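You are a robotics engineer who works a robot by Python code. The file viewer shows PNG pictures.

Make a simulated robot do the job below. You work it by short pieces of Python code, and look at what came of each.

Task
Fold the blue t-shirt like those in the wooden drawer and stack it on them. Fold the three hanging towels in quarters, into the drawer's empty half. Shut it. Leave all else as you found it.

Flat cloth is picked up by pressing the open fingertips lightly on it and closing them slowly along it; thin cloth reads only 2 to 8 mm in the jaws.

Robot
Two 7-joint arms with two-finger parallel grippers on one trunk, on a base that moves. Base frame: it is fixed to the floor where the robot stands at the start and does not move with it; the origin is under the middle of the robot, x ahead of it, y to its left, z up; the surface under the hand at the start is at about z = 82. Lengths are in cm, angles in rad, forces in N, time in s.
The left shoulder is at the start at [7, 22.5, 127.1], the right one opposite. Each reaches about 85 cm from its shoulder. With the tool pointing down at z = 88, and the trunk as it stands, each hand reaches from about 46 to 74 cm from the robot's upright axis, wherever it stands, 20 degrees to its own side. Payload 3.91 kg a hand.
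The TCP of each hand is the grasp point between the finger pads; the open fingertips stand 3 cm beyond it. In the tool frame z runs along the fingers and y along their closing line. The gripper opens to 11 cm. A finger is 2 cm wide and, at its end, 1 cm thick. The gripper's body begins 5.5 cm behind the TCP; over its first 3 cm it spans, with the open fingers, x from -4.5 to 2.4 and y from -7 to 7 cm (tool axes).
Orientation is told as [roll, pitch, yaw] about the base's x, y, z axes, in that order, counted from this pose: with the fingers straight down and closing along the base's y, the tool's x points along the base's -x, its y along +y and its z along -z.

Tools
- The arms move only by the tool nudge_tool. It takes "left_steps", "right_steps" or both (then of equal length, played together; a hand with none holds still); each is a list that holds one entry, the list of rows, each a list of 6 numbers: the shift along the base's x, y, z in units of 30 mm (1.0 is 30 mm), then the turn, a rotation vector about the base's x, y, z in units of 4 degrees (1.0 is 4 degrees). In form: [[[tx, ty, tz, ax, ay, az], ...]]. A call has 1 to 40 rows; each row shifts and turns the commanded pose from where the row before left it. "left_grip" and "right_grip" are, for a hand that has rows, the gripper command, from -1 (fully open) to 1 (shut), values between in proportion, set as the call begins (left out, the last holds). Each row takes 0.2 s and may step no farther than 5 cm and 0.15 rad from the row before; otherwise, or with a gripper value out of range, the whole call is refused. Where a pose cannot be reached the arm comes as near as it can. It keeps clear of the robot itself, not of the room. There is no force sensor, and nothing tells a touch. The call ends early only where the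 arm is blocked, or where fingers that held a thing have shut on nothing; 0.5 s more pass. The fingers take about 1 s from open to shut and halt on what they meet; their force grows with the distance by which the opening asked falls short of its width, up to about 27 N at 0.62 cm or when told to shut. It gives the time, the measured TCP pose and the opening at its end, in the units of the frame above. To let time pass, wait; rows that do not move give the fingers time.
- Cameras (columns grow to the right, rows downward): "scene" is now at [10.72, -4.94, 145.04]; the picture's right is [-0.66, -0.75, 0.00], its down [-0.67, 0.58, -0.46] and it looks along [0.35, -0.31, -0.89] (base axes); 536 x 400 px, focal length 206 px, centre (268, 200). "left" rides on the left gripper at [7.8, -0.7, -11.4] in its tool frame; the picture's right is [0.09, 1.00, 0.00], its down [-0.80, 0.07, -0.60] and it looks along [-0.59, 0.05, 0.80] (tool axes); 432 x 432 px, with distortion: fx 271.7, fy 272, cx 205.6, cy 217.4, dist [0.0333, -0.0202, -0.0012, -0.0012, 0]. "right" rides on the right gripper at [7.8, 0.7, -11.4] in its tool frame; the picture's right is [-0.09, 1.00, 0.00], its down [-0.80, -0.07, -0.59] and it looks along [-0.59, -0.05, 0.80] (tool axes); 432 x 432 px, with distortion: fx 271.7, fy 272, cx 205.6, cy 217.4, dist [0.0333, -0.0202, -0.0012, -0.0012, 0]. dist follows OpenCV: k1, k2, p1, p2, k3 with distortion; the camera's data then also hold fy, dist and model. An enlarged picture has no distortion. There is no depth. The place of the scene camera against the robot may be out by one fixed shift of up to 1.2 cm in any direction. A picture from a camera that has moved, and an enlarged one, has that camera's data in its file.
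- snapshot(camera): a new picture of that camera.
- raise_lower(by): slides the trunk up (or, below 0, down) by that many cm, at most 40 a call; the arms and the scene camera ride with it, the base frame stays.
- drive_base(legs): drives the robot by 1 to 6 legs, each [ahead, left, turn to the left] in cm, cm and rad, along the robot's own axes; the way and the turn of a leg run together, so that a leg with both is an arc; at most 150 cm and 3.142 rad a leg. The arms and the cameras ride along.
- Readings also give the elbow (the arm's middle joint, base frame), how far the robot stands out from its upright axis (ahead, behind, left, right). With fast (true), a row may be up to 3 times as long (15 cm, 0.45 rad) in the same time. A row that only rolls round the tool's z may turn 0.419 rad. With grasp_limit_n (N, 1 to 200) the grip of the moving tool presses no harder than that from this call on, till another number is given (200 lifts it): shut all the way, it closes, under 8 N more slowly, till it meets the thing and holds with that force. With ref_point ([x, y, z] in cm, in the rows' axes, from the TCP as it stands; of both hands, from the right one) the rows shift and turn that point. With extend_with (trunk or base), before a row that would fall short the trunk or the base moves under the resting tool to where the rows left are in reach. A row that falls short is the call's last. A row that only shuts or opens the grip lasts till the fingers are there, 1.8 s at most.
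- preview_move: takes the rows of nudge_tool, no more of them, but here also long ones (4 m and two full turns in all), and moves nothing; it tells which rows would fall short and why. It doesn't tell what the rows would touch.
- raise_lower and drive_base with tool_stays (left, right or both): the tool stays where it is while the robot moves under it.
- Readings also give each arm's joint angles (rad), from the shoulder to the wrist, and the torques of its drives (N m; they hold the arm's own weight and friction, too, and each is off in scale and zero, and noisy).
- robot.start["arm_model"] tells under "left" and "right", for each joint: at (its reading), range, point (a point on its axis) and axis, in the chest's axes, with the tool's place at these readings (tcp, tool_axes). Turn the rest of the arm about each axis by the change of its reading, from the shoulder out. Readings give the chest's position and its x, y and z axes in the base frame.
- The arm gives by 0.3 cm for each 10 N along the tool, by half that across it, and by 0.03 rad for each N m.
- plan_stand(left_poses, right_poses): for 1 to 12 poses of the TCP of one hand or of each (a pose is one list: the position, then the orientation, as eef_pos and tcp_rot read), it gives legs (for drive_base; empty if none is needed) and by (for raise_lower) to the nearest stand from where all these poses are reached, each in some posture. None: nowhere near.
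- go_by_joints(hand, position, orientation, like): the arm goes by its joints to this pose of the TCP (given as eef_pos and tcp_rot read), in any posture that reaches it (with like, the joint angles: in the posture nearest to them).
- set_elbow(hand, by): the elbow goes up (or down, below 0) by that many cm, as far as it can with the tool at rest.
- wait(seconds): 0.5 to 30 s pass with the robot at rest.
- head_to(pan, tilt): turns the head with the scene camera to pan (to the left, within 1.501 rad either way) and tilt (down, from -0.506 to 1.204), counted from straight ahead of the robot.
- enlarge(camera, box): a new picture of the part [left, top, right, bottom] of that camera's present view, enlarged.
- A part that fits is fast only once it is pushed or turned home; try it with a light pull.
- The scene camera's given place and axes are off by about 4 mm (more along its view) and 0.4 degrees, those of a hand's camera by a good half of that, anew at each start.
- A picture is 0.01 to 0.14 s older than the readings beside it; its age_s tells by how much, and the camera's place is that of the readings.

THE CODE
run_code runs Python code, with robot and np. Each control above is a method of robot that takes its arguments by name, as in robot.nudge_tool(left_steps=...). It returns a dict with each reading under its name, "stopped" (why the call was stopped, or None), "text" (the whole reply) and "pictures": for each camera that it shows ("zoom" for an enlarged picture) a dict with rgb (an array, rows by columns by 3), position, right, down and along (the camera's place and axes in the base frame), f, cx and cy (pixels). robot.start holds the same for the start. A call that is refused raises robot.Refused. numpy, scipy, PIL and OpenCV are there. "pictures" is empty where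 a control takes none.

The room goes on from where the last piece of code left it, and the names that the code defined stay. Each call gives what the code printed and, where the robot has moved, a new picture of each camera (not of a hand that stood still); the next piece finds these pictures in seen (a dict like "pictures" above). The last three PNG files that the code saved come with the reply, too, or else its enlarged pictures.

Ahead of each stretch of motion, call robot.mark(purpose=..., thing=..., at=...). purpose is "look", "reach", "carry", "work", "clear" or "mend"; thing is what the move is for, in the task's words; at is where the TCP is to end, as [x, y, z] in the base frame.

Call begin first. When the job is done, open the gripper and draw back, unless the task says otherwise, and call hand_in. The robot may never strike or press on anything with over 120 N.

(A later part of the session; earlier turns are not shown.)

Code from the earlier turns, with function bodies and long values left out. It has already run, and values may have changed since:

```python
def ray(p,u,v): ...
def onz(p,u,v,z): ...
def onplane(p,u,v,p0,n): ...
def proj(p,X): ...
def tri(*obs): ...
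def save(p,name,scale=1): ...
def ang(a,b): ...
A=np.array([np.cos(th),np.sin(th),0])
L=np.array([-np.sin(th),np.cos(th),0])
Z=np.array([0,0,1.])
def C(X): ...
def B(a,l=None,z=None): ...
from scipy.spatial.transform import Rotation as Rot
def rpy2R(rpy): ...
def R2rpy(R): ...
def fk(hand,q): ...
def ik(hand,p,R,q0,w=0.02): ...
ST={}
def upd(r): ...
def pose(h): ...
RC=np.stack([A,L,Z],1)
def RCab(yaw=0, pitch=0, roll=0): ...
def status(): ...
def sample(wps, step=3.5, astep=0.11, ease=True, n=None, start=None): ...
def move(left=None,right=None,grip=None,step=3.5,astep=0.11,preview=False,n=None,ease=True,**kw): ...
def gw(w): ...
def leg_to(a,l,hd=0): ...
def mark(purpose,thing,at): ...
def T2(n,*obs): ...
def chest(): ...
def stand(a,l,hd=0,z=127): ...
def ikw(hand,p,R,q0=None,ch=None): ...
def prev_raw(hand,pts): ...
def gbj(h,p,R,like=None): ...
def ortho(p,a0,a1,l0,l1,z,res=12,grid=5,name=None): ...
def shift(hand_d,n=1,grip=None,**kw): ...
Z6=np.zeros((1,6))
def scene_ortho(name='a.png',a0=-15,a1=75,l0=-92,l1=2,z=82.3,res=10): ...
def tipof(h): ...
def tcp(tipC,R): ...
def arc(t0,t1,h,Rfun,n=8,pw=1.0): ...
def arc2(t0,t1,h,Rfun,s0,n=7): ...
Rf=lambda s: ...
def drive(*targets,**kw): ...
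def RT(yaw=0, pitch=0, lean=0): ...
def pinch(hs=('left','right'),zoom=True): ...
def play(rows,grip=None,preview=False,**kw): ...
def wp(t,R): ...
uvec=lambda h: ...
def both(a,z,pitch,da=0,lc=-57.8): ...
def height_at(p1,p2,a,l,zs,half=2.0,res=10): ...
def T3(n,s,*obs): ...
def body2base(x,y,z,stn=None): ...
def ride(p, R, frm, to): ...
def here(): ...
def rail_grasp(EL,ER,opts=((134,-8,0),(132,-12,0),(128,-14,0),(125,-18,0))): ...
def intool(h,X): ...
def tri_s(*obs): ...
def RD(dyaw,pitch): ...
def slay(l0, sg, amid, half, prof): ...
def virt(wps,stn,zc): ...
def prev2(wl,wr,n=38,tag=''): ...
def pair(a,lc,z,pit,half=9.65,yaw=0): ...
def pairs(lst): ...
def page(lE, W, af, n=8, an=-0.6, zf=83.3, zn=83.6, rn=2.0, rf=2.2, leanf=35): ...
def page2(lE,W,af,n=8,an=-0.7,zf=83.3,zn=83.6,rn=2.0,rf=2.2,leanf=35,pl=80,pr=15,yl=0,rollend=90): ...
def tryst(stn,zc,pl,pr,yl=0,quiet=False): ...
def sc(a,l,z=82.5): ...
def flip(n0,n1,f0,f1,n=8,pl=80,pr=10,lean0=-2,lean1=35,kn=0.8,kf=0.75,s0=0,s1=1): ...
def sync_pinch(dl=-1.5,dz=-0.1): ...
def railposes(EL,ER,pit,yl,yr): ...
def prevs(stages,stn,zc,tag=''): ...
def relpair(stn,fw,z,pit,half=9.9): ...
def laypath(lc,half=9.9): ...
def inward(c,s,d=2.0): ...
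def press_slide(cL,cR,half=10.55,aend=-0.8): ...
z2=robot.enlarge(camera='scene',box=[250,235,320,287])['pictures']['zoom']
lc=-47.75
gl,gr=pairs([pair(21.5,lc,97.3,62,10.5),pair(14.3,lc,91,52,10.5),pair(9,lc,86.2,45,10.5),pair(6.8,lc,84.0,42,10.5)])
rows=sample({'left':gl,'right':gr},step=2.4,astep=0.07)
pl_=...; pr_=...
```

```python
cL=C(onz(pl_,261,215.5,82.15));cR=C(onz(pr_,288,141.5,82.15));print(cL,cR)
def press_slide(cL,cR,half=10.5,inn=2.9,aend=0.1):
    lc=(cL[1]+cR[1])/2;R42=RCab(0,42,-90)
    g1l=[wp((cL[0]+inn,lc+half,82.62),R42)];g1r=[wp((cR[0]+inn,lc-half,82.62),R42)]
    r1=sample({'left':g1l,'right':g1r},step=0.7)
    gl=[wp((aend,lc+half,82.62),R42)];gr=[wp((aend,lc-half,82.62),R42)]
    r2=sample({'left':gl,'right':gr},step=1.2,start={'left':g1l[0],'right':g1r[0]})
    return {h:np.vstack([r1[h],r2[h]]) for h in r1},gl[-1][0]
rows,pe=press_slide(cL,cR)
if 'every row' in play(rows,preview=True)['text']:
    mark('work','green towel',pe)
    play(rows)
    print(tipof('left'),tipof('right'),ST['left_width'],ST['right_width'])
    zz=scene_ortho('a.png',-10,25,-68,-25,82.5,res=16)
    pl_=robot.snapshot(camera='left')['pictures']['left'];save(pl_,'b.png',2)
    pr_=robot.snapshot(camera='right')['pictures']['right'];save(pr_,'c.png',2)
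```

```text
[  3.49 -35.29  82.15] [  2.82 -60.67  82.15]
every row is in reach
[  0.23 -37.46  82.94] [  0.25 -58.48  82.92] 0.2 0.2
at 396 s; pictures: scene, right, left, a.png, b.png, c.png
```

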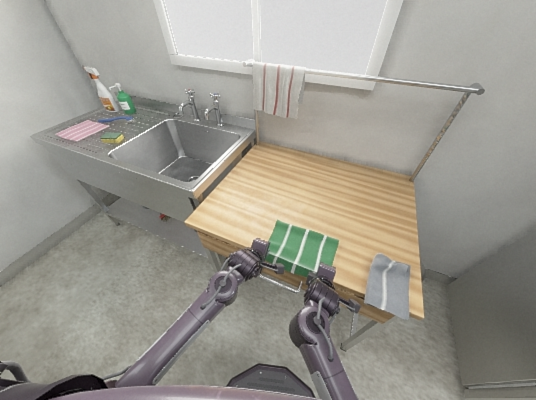

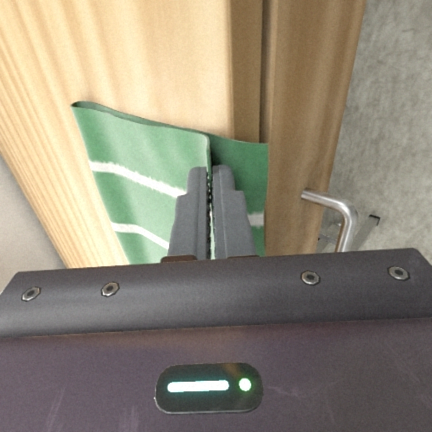

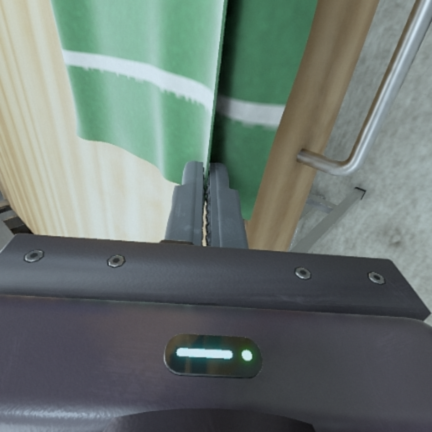

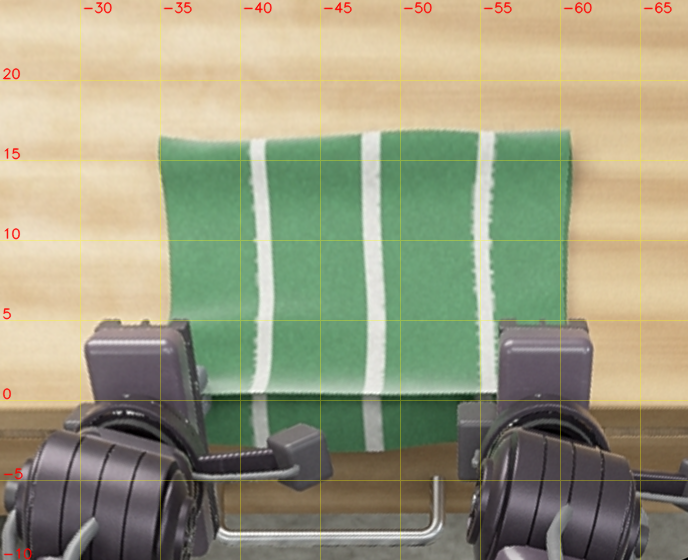

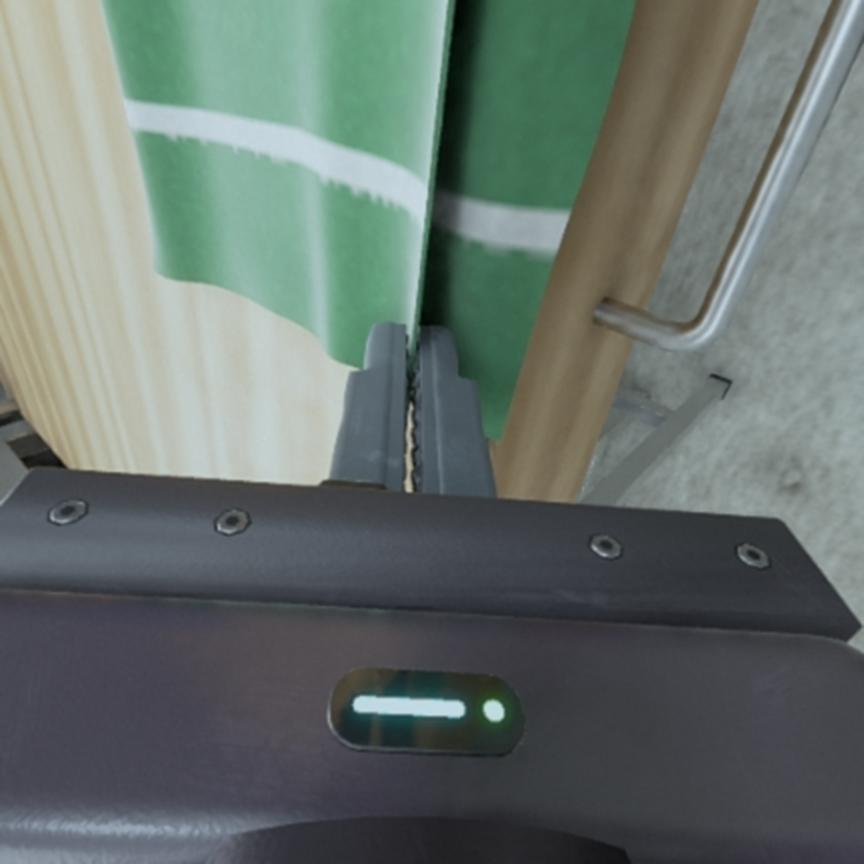

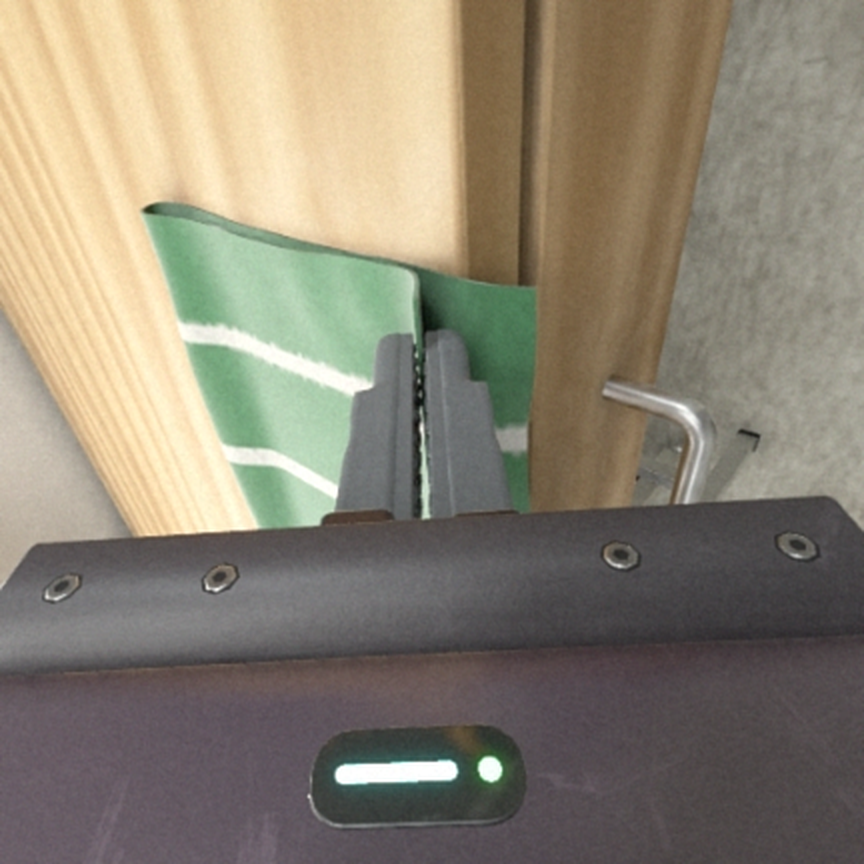

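```python
def finish_half(name,lE,an):
    tl,tr=tipof('left'),tipof('right');R42=RCab(0,42,-90);R55=RCab(0,55,-90)
    gl=[wp((tl[0],tl[1],83.8),RCab(0,46,-90)),wp((-1.0,tl[1],83.6),R55)]
    gr=[wp((tr[0],tr[1],83.8),RCab(0,46,-90)),wp((-1.0,tr[1],83.6),R55)]
    mark('work',name,gl[-1][0])
    play(sample({'left':gl,'right':gr},step=0.7,astep=0.07))
    print(tipof('left'),tipof('right'))
    gl=[wp((-3.4,tl[1],83.3),RCab(0,58,-90)),wp((-6.3,tl[1],83.5),RCab(0,65,-90)),wp((-7,lE-1.8,83.2),RCab(0,73,-90)),wp((-7,lE-1.8,83.0),RCab(0,80,-90))]
    gr=[wp((-3.4,tr[1],83.3),RCab(0,58,-90)),wp((-6.0,tr[1],85.8),RCab(0,55,-84)),wp((1,tr[1]+8,90.5),RCab(0,40,-45)),wp((an-2.0,lE-1,88.2),RT(0,21,-1))]
    rows=sample({'left':gl,'right':gr},step=3.0,astep=0.13)
    if 'every row' in play(rows,preview=True)['text']:
        mark('reach',name,gr[-1][0])
        play({'left':Z6,'right':Z6},grip={'left':gw(1.8),'right':gw(1.8)})
        play(rows)
        status()
        return True
ok=finish_half('green towel',-35.2,15.8)
pl_=robot.snapshot(camera='left')['pictures']['left'];save(pl_,'a.png',2)
pr_=robot.snapshot(camera='right')['pictures']['right'];save(pr_,'b.png',2)
zz=scene_ortho('c.png',-10,25,-68,-25,82.5,res=18)
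```

```text
[ -1.16 -37.42  83.27] [ -1.22 -58.45  83.26]
right hand would fall short: row 9, 10, 11, 12, 13, 14, 15, 16, 17 (row 9: the arm would meet the robot's body; short by 2.3 cm and 0.122 rad; another posture of the arm reaches the last pose; with extend_with the robot looks for a place from which the rows are in reach)
at 397 s; pictures: scene, right, left, a.png, b.png, c.png
```

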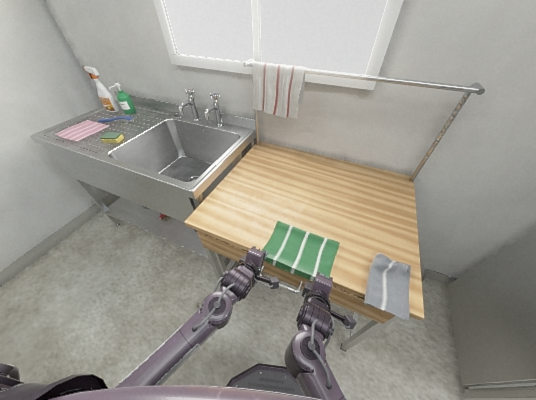

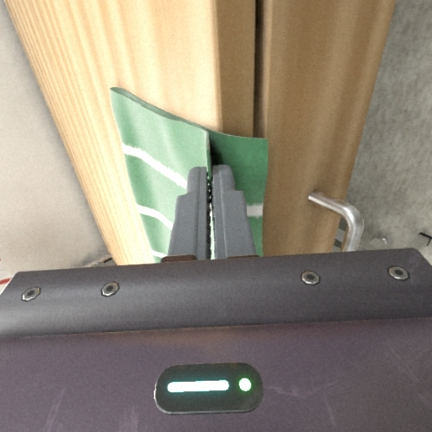

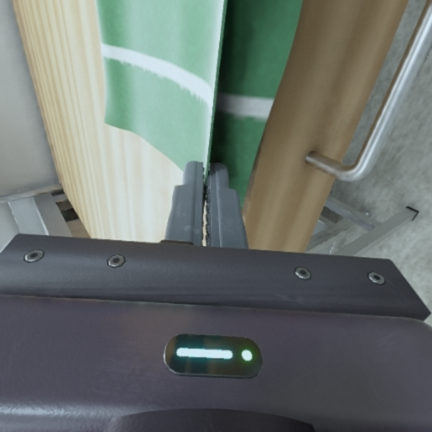

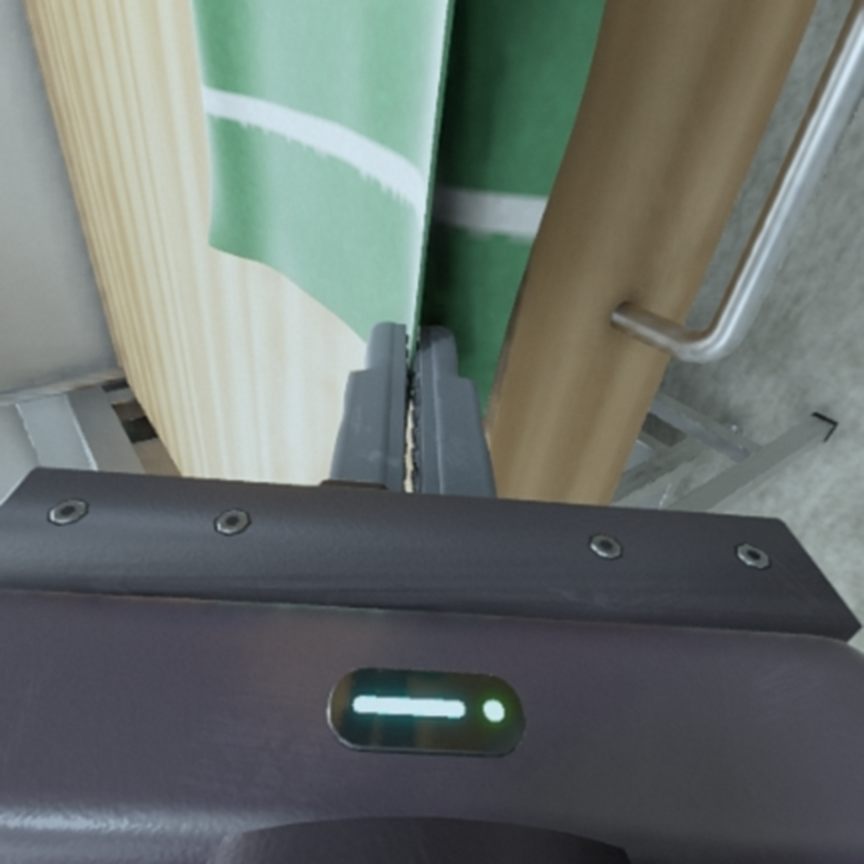

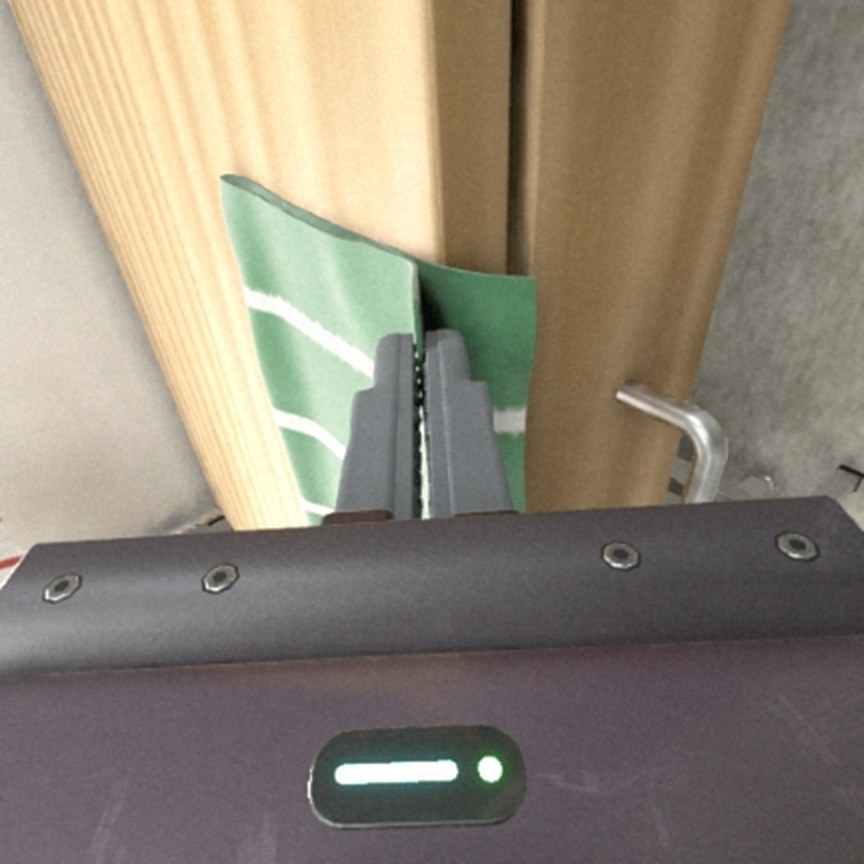

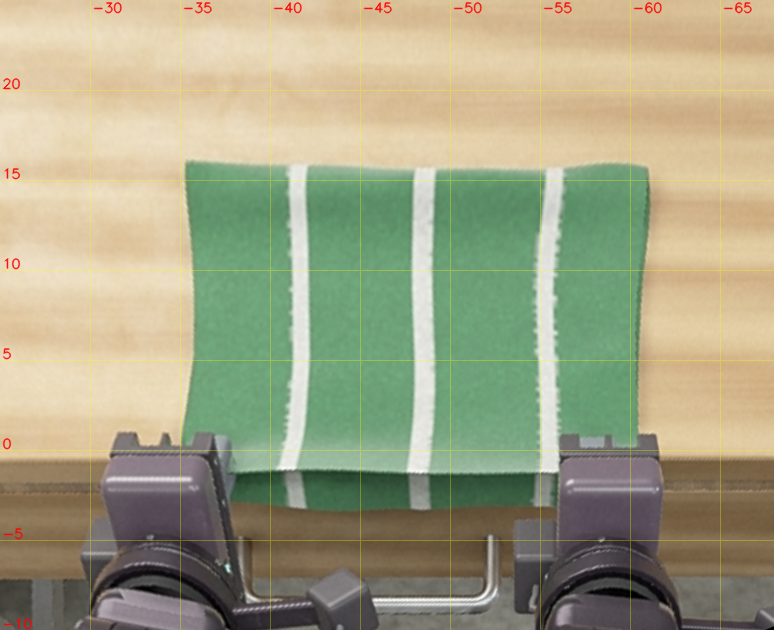

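```python
status()
tl,tr=tipof('left'),tipof('right');lE=-35.3;an=15.6
gl=[wp((-3.4,tl[1],83.3),RCab(0,58,-90)),wp((-6.3,tl[1],83.5),RCab(0,65,-90)),wp((-7,lE-1.8,83.2),RCab(0,73,-90)),wp((-7,lE-1.8,83.0),RCab(0,80,-90))]
cands={}
for nm,(w2,w3,pr) in {'A':(wp((-5.5,tr[1]-1,86),RCab(10,52,-84)),wp((5,tr[1]+1,91),RCab(15,35,-50)),21),
                 'B':(wp((-5.5,tr[1]-1,86),RCab(10,48,-84)),wp((3,tr[1]+3,90),RCab(20,25,-55)),21),
                 'C':(wp((-5.5,tr[1]-1,86),RCab(10,52,-84)),wp((5,tr[1]+1,91),RCab(15,35,-50)),27),
                 'D':(wp((-5.5,tr[1]-2,86),RCab(15,50,-84)),wp((2,tr[1]+2,90),RCab(35,40,-50)),21),
                 'E':(wp((-5.5,tr[1]-2,86),RCab(15,50,-84)),wp((2,tr[1]+2,90),RCab(35,40,-50)),27)}.items():
    gr=[wp((-3.4,tr[1],83.3),RCab(0,58,-90)),w2,w3,wp((an-2.0,lE-1,88.2),RT(0,pr,-1))]
    rows=sample({'left':gl,'right':gr},step=3.0,astep=0.13);cands[nm]=rows
    print(nm,len(rows['left']),end=' ');play(rows,preview=True)
```

```text
left C [ -3.58 -37.42  85.04] z-ax [ 0.81 -0.   -0.59] y-ax [-0.59  0.   -0.81] w 0.2 q [-0.15  0.3  -0.58  1.78  0.18 -0.58  1.78] elb [-53.68 -28.76 101.2 ]
right C [ -3.65 -58.45  85.02] z-ax [ 0.81 -0.   -0.59] y-ax [-0.59 -0.   -0.81] w 0.2 q [-0.41 -0.02 -0.55  1.84  0.89 -0.4  -1.68] elb [-44.91 -79.71 102.  ]
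base [-48.5  -58.77] hd 18.2 chest z 130.06 t 397.3 stopped None
A 18 right hand would fall short: row 16 (row 16: the arm would meet the robot's body; short by 1.1 cm and 0.035 rad; another posture of the arm reaches the last pose; with extend_with the robot looks for a place from which the rows are in reach)
B 20 right hand would fall short: row 17 (row 17: the arm would meet the robot's body; short by 2.0 cm and 0.105 rad; another posture of the arm reaches the last pose; with extend_with the robot looks for a place from which the rows are in reach)
C 18 right hand would fall short: row 16 (row 16: the arm would meet the robot's body; short by 1.1 cm and 0.035 rad; another posture of the arm reaches the last pose; with extend_with the robot looks for a place from which the rows are in reach)
D 21 every row is in reach
E 20 every row is in reach
at 397 s; pictures: scene
```

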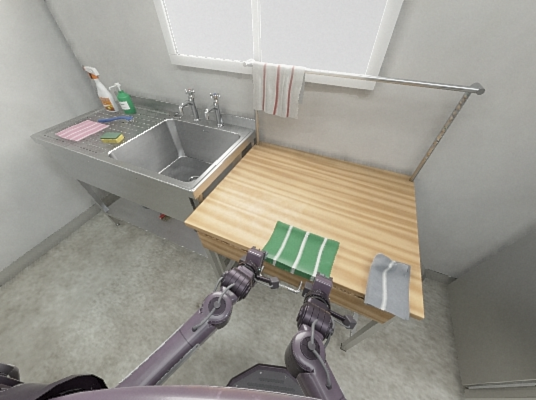

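```python
for pr in (21,25,28):
    gr=[wp((-3.4,tr[1],83.3),RCab(0,58,-90)),wp((-5.5,tr[1]-2,86),RCab(15,50,-84)),wp((2,tr[1]+2,90),RCab(35,40,-50)),wp((an-2.0,lE-1,88.2),RT(0,pr,-1))]
    wl,wr=flip((-0.75,lE-1.8,82.2),(-0.75,lE-23,83.8),(13.6,lE-2.4,82.4),(13.6,lE-24.5,83.9),pr=pr,lean1=46)
    prev2(gl+[wl[0]]+wl,gr+[wp((13.6,lE-0.8,82.35),RT(0,pr,-2))]+wr,n=40,tag=str(pr))
    prev2(gl+[wl[0]],gr+[wp((13.6,lE-0.8,82.35),RT(0,pr,-2))],n=40,tag=str(pr))
```

```text
21 21 right hand would fall short: row 15 (row 15: the arm would meet the robot's body; short by 1.6 cm and 0.035 rad
21 21 right hand would fall short: row 21 (row 21: the arm would meet the robot's body; short by 1.1 cm and 0.0 rad
25 21 right hand would fall short: row 16 (row 16: the arm would meet the robot's body; short by 1.6 cm and 0.035 rad
25 20 right hand would fall short: row 20 (row 20: the arm would meet the robot's body; short by 1.0 cm and 0.0 rad
28 21 right hand would fall short: row 17 (row 17: the arm would meet the robot's body; short by 3.0 cm and 0.07 rad
28 20 every row is in reach
at 397 s; pictures: scene
```

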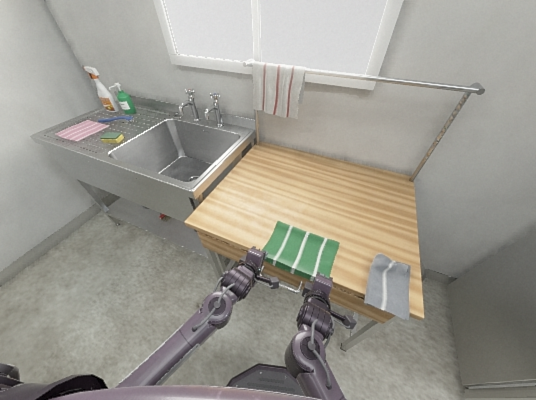

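```python
def RF(yaw,pr,lean): return RC@Rot.from_euler('x',lean,degrees=True).as_matrix()@RC.T@RCab(yaw,pr,0)
def flip(n0,n1,f0,f1,n=8,pl=80,pr=21,pr1=18,yaw0=0,lean0=-2,lean1=35,kn=0.8,kf=0.75):
    n0,n1,f0,f1=[np.array(x,float) for x in(n0,n1,f0,f1)];wl=[];wr=[]
    for s in np.linspace(0,1,n+1):
        f=(1-np.cos(np.pi*s))/2;hh=np.sin(np.pi*s)
        t=n0+(n1-n0)*f;t[2]+=kn*abs(n1[1]-n0[1])/2*hh;wl.append(wp(t,RCab(0,pl,-90+180*s)))
        t=f0+(f1-f0)*f;t[2]+=kf*abs(f1[1]-f0[1])/2*hh;wr.append(wp(t,RF(yaw0*(1-f),pr+(pr1-pr)*f,lean0+(lean1-lean0)*s)))
    return wl,wr
for yaw0,pr in ((12,22),(18,22),(18,26),(24,22),(24,26)):
    gr=[wp((-3.4,tr[1],83.3),RCab(0,58,-90)),wp((-5.5,tr[1]-2,86),RCab(15,50,-84)),wp((2,tr[1]+2,90),RCab(35,40,-50)),wp((an-2.0,lE-1,88.2),RF(yaw0,pr,-1))]
    wl,wr=flip((-0.75,lE-1.8,82.2),(-0.75,lE-23,83.8),(13.6,lE-2.4,82.4),(13.6,lE-24.5,83.9),pr=pr,yaw0=yaw0,lean1=46)
    prev2(gl+[wl[0]]+wl,gr+[wp((13.6,lE-0.8,82.35),RF(yaw0,pr,-2))]+wr,n=40,tag=str((yaw0,pr)))
    prev2(gl+[wl[0]],gr+[wp((13.6,lE-0.8,82.35),RF(yaw0,pr,-2))],n=40,tag=str(pr))
```

```text
(12, 22) 40 right hand would fall short: row 28 (row 28: the arm would meet the robot's body; short by 0.8 cm and 0.017 rad
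22 19 every row is in reach
(18, 22) 39 right hand would fall short: row 27 (row 27: the arm would meet the robot's body; short by 1.5 cm and 0.035 rad
22 18 every row is in reach
(18, 26) 39 right hand would fall short: row 28 (row 28: the arm would meet the robot's body; short by 1.6 cm and 0.035 rad
26 18 every row is in reach
(24, 22) 38 right hand would fall short: row 26 (row 26: the arm would meet the robot's body; short by 0.8 cm and 0.017 rad
22 18 every row is in reach
(24, 26) 38 right hand would fall short: row 27 (row 27: the arm would meet the robot's body; short by 0.8 cm and 0.017 rad
26 17 every row is in reach
at 397 s; pictures: scene
```

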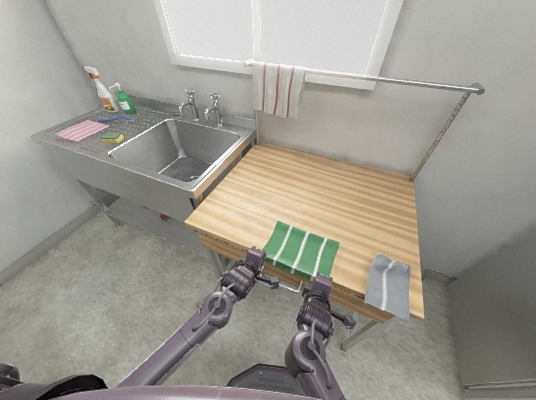

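```python
yaw0,pr=15,22
gr=[wp((-3.4,tr[1],83.3),RCab(0,58,-90)),wp((-5.5,tr[1]-2,86),RCab(15,50,-84)),wp((2,tr[1]+2,90),RCab(35,40,-50)),wp((an-2.0,lE-1,88.2),RF(yaw0,pr,-1))]
rows=sample({'left':gl,'right':gr},step=3.0,astep=0.13)
if 'every row' in play(rows,preview=True)['text']:
    mark('reach','green towel',gr[-1][0])
    play({'left':Z6,'right':Z6},grip={'left':gw(1.8),'right':gw(1.8)})
    play(rows)
    status()
    pl_=robot.snapshot(camera='left')['pictures']['left'];save(pl_,'a.png',2)
    pr_=robot.snapshot(camera='right')['pictures']['right'];save(pr_,'b.png',2)
    zz=scene_ortho('c.png',-10,25,-68,-25,82.5,res=18)
```

```text
every row is in reach
left C [ -9.94 -37.07  83.56] z-ax [ 0.99  0.   -0.17] y-ax [-0.17 -0.   -0.99] w 1.8 q [-0.36  0.37 -0.63  1.66  0.38  0.19  1.79] elb [-59.59 -28.81 102.9 ]
right C [ 12.61 -36.63  90.97] z-ax [ 0.36  0.07 -0.93] y-ax [-0.26  0.97 -0.02] w 1.8 q [ 0.66 -0.22 -0.56  0.96  0.29 -1.33  0.36] elb [-18.61 -64.73 108.2 ]
base [-48.5  -58.77] hd 18.2 chest z 130.06 t 404.0 stopped None
at 404 s; pictures: scene, right, left, a.png, b.png, c.png
```

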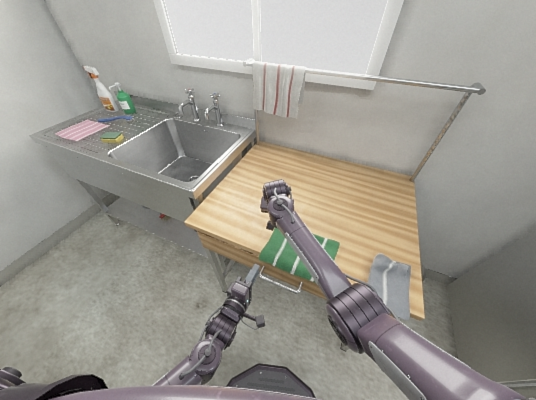

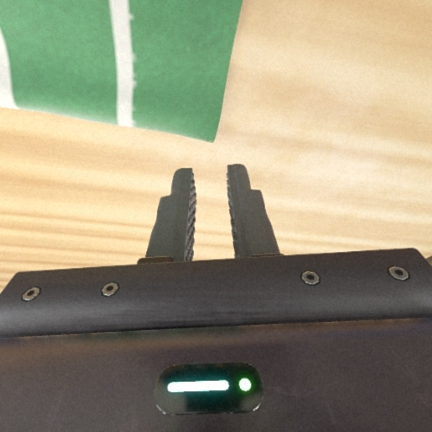

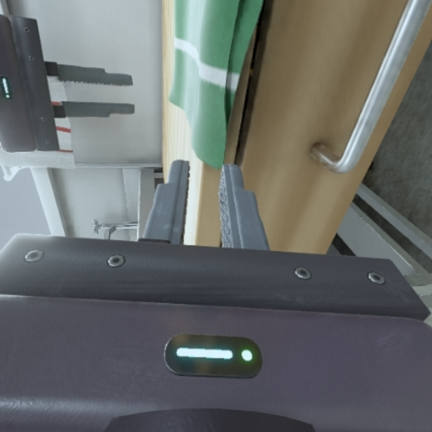

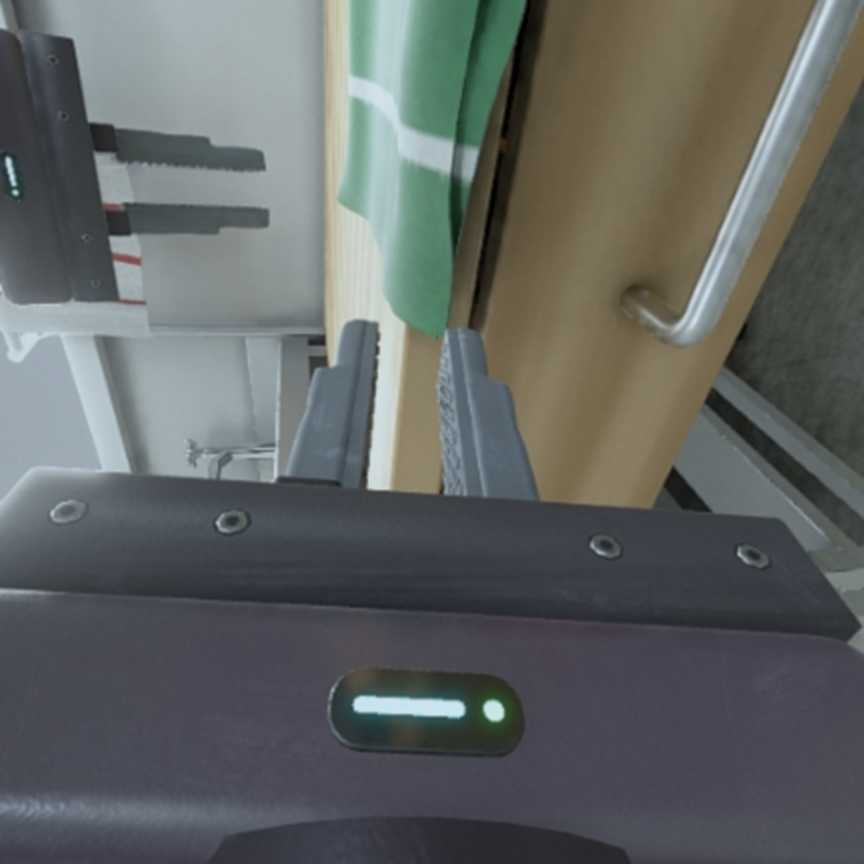

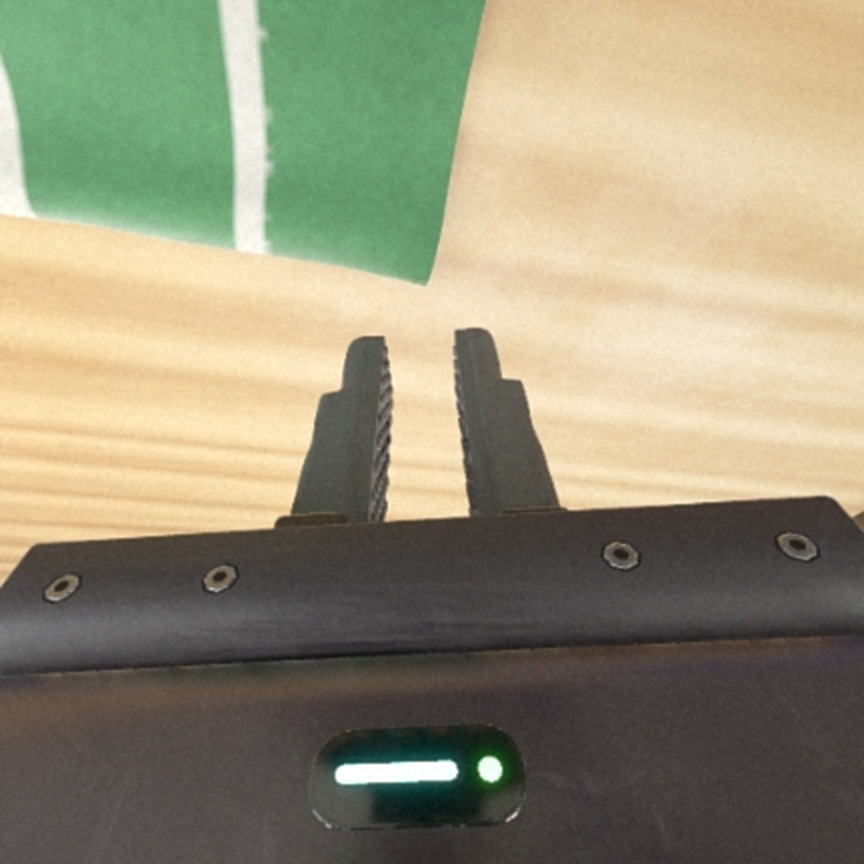

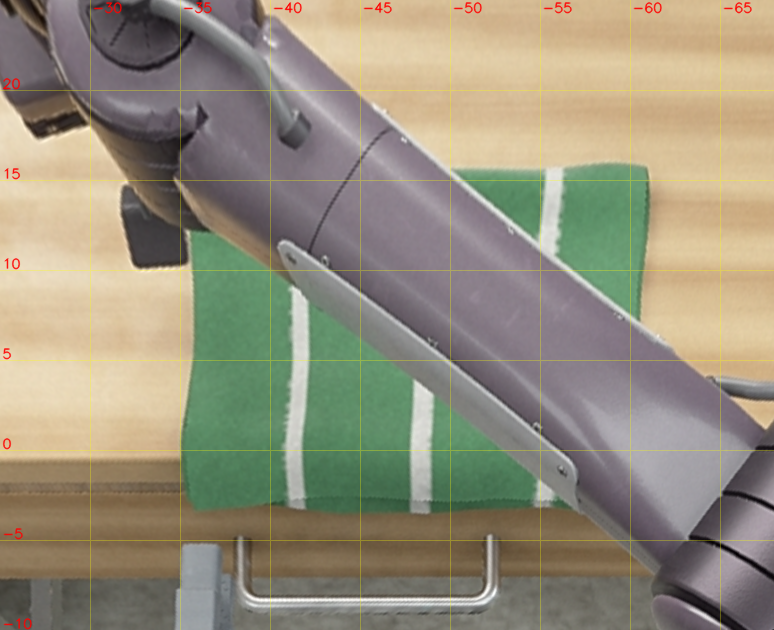

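```python
F=tri_s((pr_,428,285,2),(pl_,337,200,2));N=tri_s((pl_,440,337,2),sc(-3.2,-35.7));print(F,N)
print('stripe top',tri_s((pl_,453,160,2),sc(-2.7,-41.3)),'bottom',tri_s((pl_,475,163,2),sc(-3.2,-41.5)))
print('edge at a~12',C(onz(pr_,450/2,170/2,82.7)))
F=F[0];N=N[0]
def grasp2(F,N,yaw0,pr,inn=2.6,w=3.7):
    Rl=RCab(0,80,-90);Rr=RF(yaw0,pr,-2.5);y=RC.T@Rr[:,1]
    inner=np.array([F[0]-0.7,F[1]-inn,82.3]);c=inner+y*w/2;c[2]=82.3
    gl=[wp((-6.2,N[1]-1.8,82.7),Rl),wp((-4.6,N[1]-1.8,82.2),Rl),wp((-0.75,N[1]-1.8,81.9),Rl)]
    gr=[wp(c+[0,0,3.6],Rr),wp(c+[0,0,1.5],Rr),wp(c,Rr)]
    return gl,gr,inner
gl,gr,inner=grasp2(F,N,yaw0,pr)
rows=sample({'left':gl,'right':gr},step=1.0);play(rows,preview=True)
wl,wr=flip((-0.75,N[1]-1.8,82.2),(-0.75,-58,83.8),inner,(inner[0],-59,83.9),pr=pr,yaw0=yaw0,lean1=46)
r2=sample({'left':wl,'right':wr},step=2.4,astep=0.14,start={'left':gl[-1],'right':gr[-1]})
print(len(rows['left']),len(r2['left']))
play({h:np.vstack([rows[h],r2[h]]) for h in rows},preview=True);
```

```text
(array([ 14.93, -35.62,  83.82]), array([0.06, 0.06])) (array([ -2.48, -35.29,  80.95]), array([0., 0.]))
stripe top (array([ -2.08, -41.22,  81.21]), array([0.15, 0.15])) bottom (array([ -2.27, -41.26,  80.52]), array([0.11, 0.11]))
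edge at a~12 [ 11.23 -35.59  82.7 ]
every row is in reach
10 27
every row is in reach
at 404 s; pictures: scene
```

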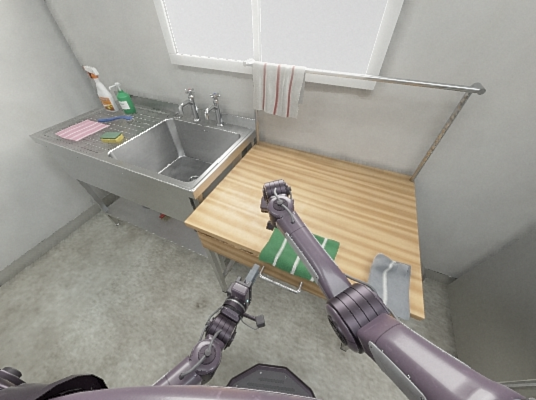

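```python
mark('reach','green towel',gl[-1][0])
play(rows,grip={'left':gw(4.4),'right':gw(3.7)})
status();print(tipof('left'),tipof('right'))
a=robot.enlarge(camera='left',box=[110,80,310,280])['pictures']['zoom'];save(a,'a.png',1.5)
a=robot.enlarge(camera='right',box=[110,80,310,280])['pictures']['zoom'];save(a,'b.png',1.5)
```

```text
left C [ -3.69 -37.16  82.44] z-ax [ 0.99  0.   -0.17] y-ax [-0.17 -0.01 -0.99] w 4.39 q [-0.17  0.27 -0.65  1.48  0.35  0.16  1.81] elb [-54.07 -29.8  101.  ]
right C [ 12.7  -36.58  85.31] z-ax [ 0.37  0.06 -0.93] y-ax [-0.26  0.97 -0.04] w 3.71 q [ 0.69 -0.22 -0.59  0.77  0.12 -1.18  0.56] elb [-17.99 -64.59 108.8 ]
base [-48.5  -58.77] hd 18.2 chest z 130.05 t 406.5 stopped None
[ -0.73 -37.15  81.92] [ 13.8  -36.4   82.52]
at 406 s; pictures: scene, right, left, a.png, b.png
```

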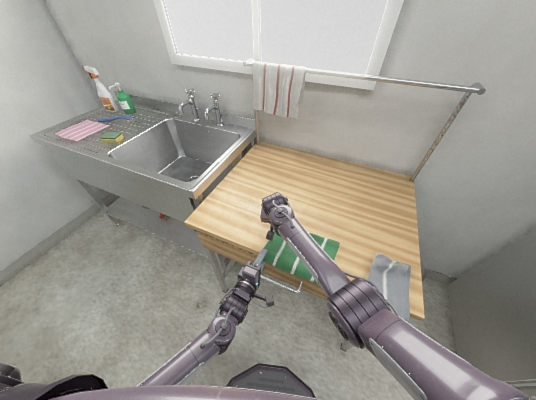

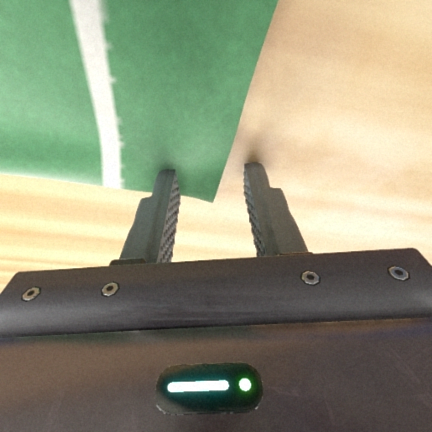

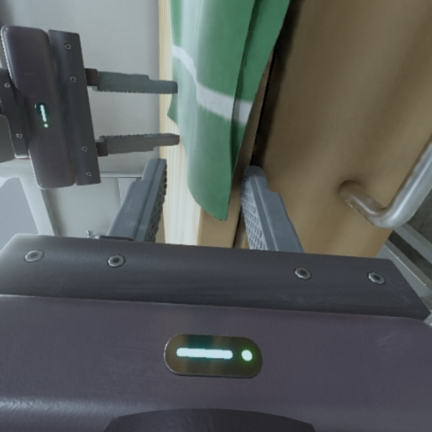

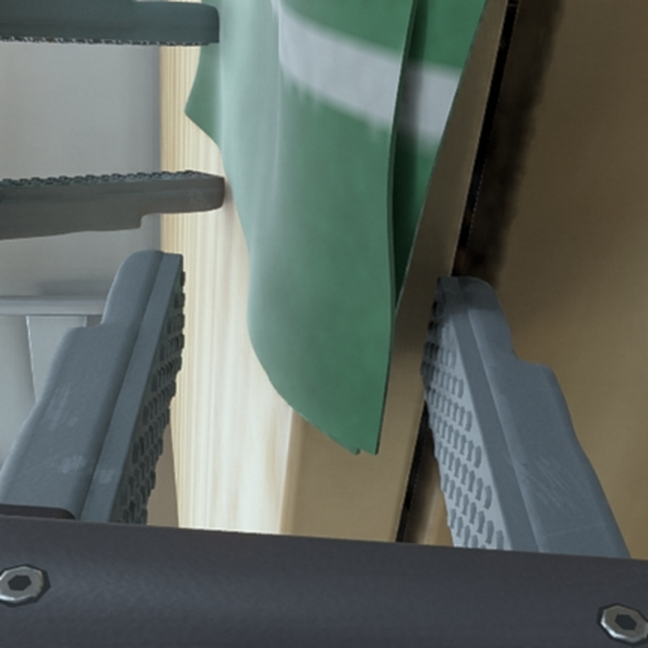

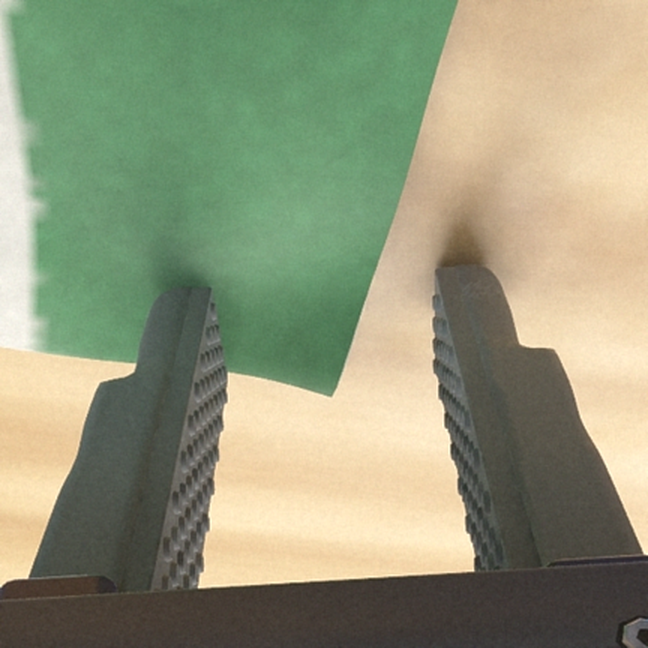

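```python
def sync_pinch(dl=1.75,dz=-0.1):
    y=pose('right')[1][:,1].copy();y[2]=0
    d=np.concatenate([(-dl*y+dz*Z)/3/4,[0,0,0]])
    rr=np.vstack([d,d,d,d,np.zeros(6),np.zeros(6),np.zeros(6)])
    play({'left':np.zeros_like(rr),'right':rr},grip={'left':1,'right':1},grasp_limit_n=7.5)
    print(tipof('left'),tipof('right'),ST['left_width'],ST['right_width'])
    a=robot.enlarge(camera='left',box=[110,60,310,260])['pictures']['zoom'];save(a,'a.png',1.5)
    a=robot.enlarge(camera='right',box=[110,60,310,260])['pictures']['zoom'];save(a,'b.png',1.5)
mark('work','green towel',pose('right')[0]-1.7*L)
sync_pinch()
zz=scene_ortho('c.png',-10,25,-68,-25,82.5,res=18)
```

```text
[ -0.74 -37.08  81.93] [ 14.24 -38.07  82.56] 2.01 1.5
at 409 s; pictures: scene, right, left, a.png, b.png, c.png
```

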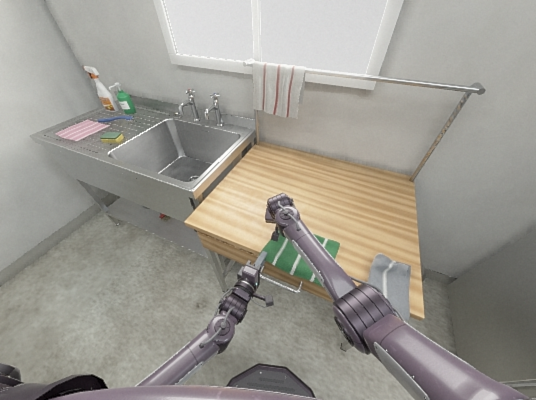

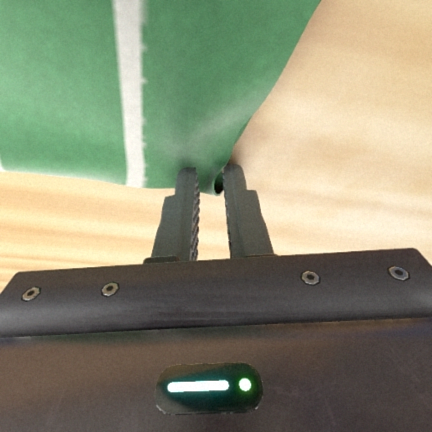

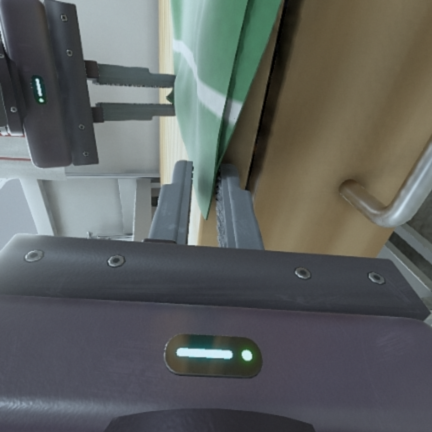

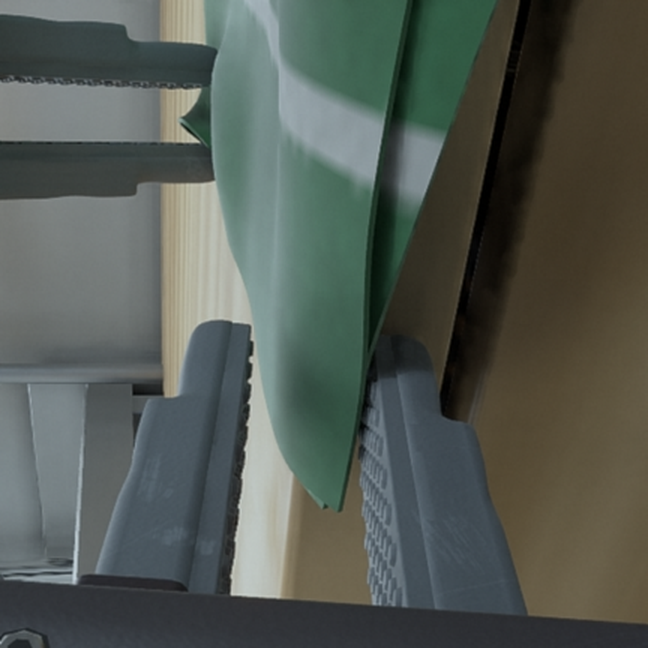

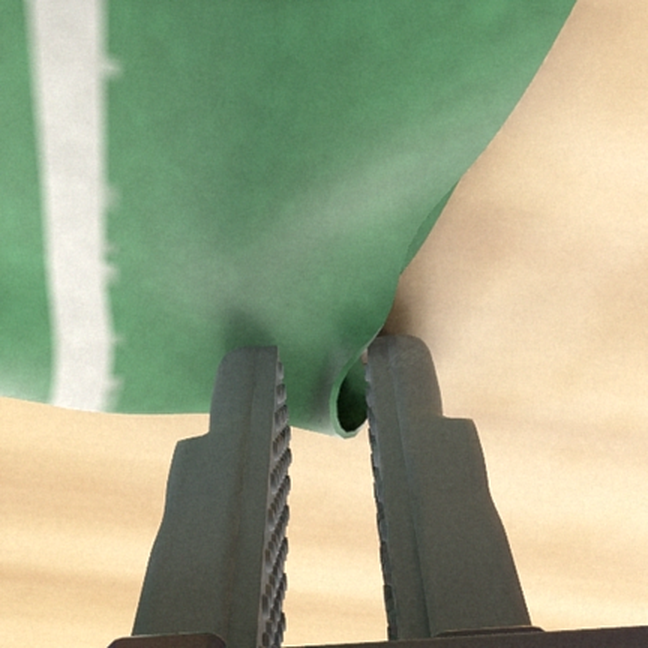

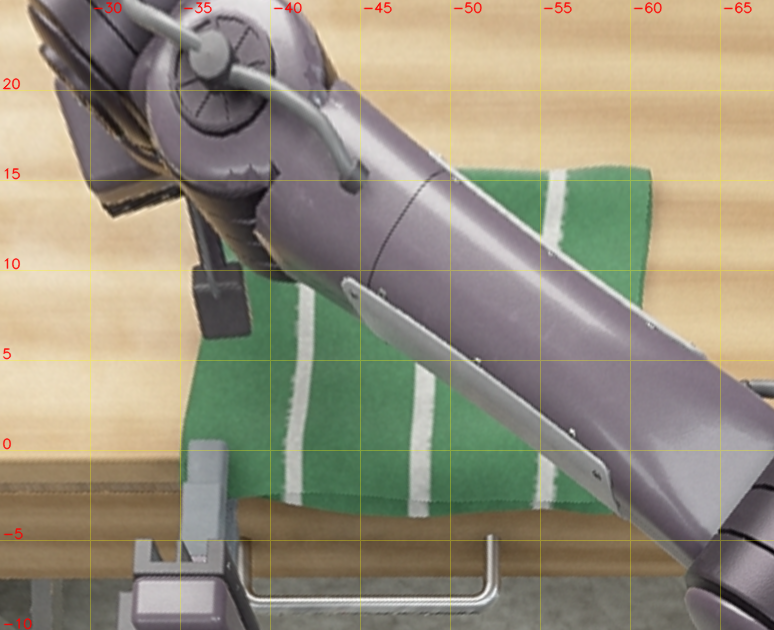

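```python
play({'left':Z6,'right':Z6},grip={'left':1,'right':1},grasp_limit_n=7.5)
print(tipof('left'),tipof('right'),ST['left_width'],ST['right_width'])
a=robot.enlarge(camera='left',box=[110,60,310,260])['pictures']['zoom'];save(a,'a.png',1.5)
a=robot.enlarge(camera='right',box=[110,60,310,260])['pictures']['zoom'];save(a,'b.png',1.5)
zz=scene_ortho('c.png',-10,25,-68,-25,82.5,res=18)
```

```text
[ -0.72 -37.12  82.17] [ 14.24 -38.06  82.56] 0.34 1.29
at 410 s; pictures: scene, left, a.png, b.png, c.png
```

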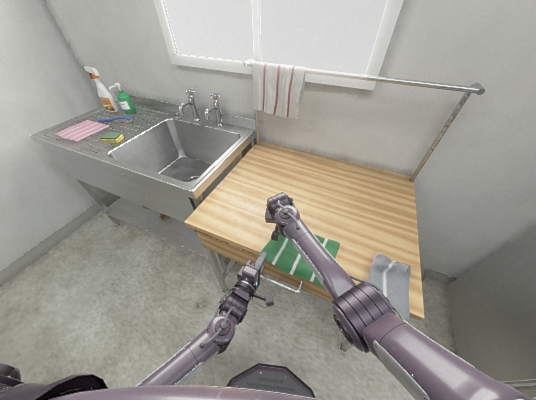

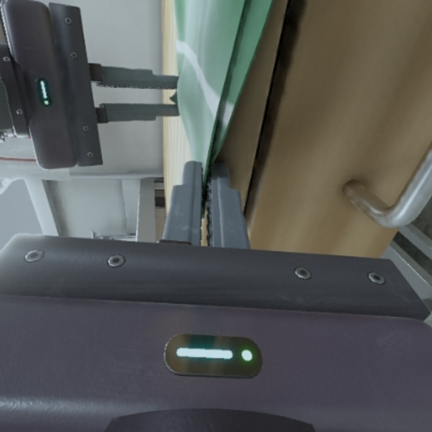

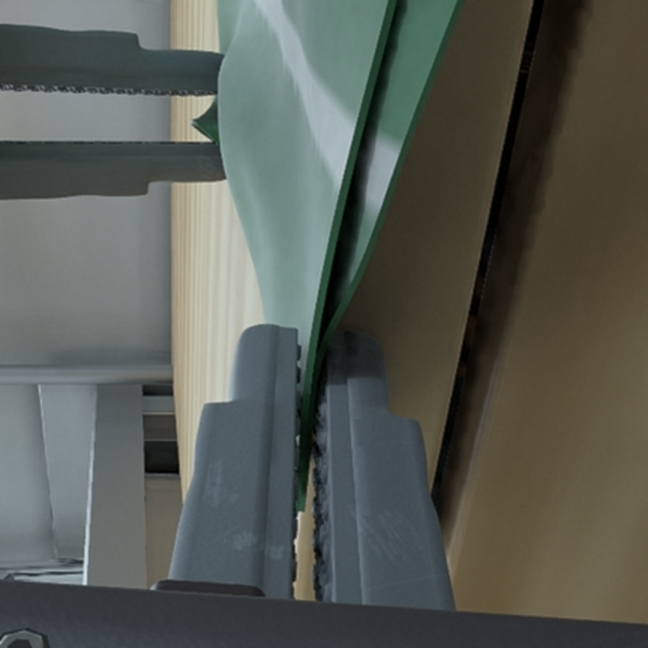

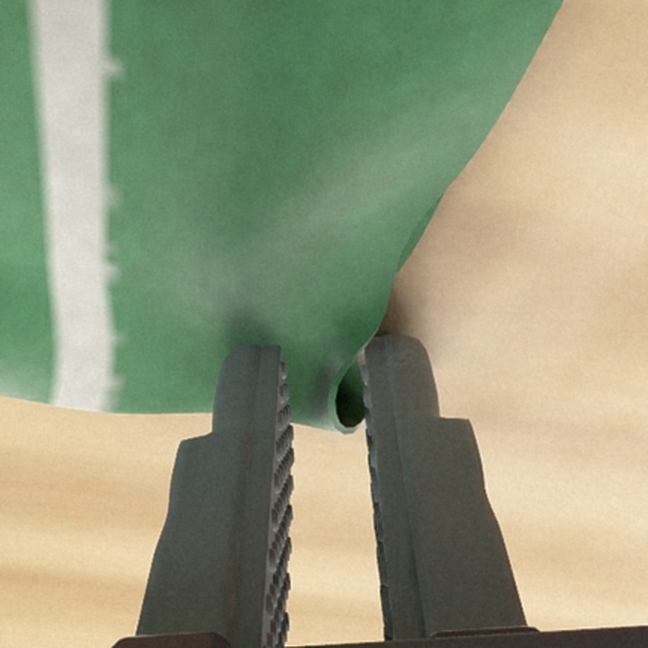

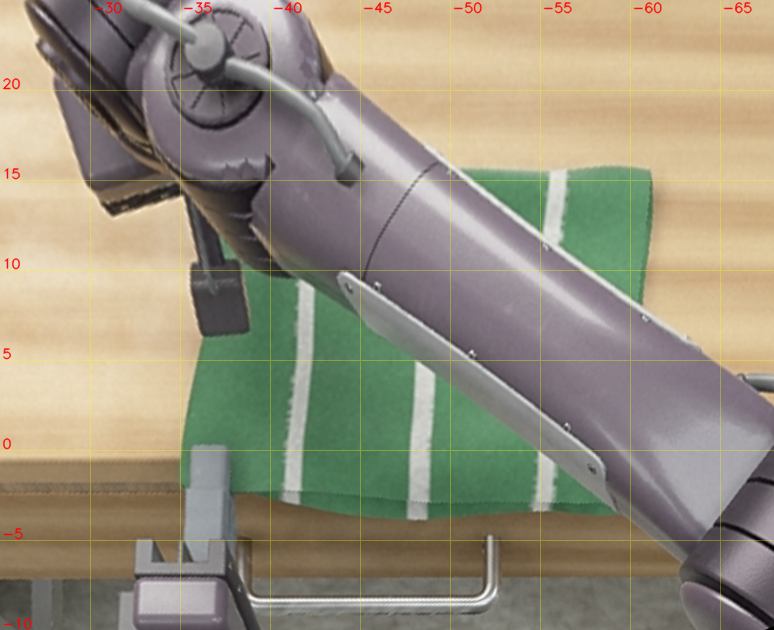

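```python
play({'left':Z6,'right':Z6},grip={'left':1,'right':1},grasp_limit_n=20)
print(tipof('left'),tipof('right'),ST['left_width'],ST['right_width'])
a=robot.enlarge(camera='left',box=[110,40,310,240])['pictures']['zoom'];save(a,'a.png',1.5)
a=robot.enlarge(camera='right',box=[110,60,310,260])['pictures']['zoom'];save(a,'b.png',1.5)
zz=scene_ortho('c.png',-10,25,-68,-25,82.5,res=18)
```

```text
[ -0.72 -37.12  82.16] [ 14.17 -38.06  82.62] 0.31 0.34
at 412 s; pictures: scene, right, a.png, b.png, c.png
```

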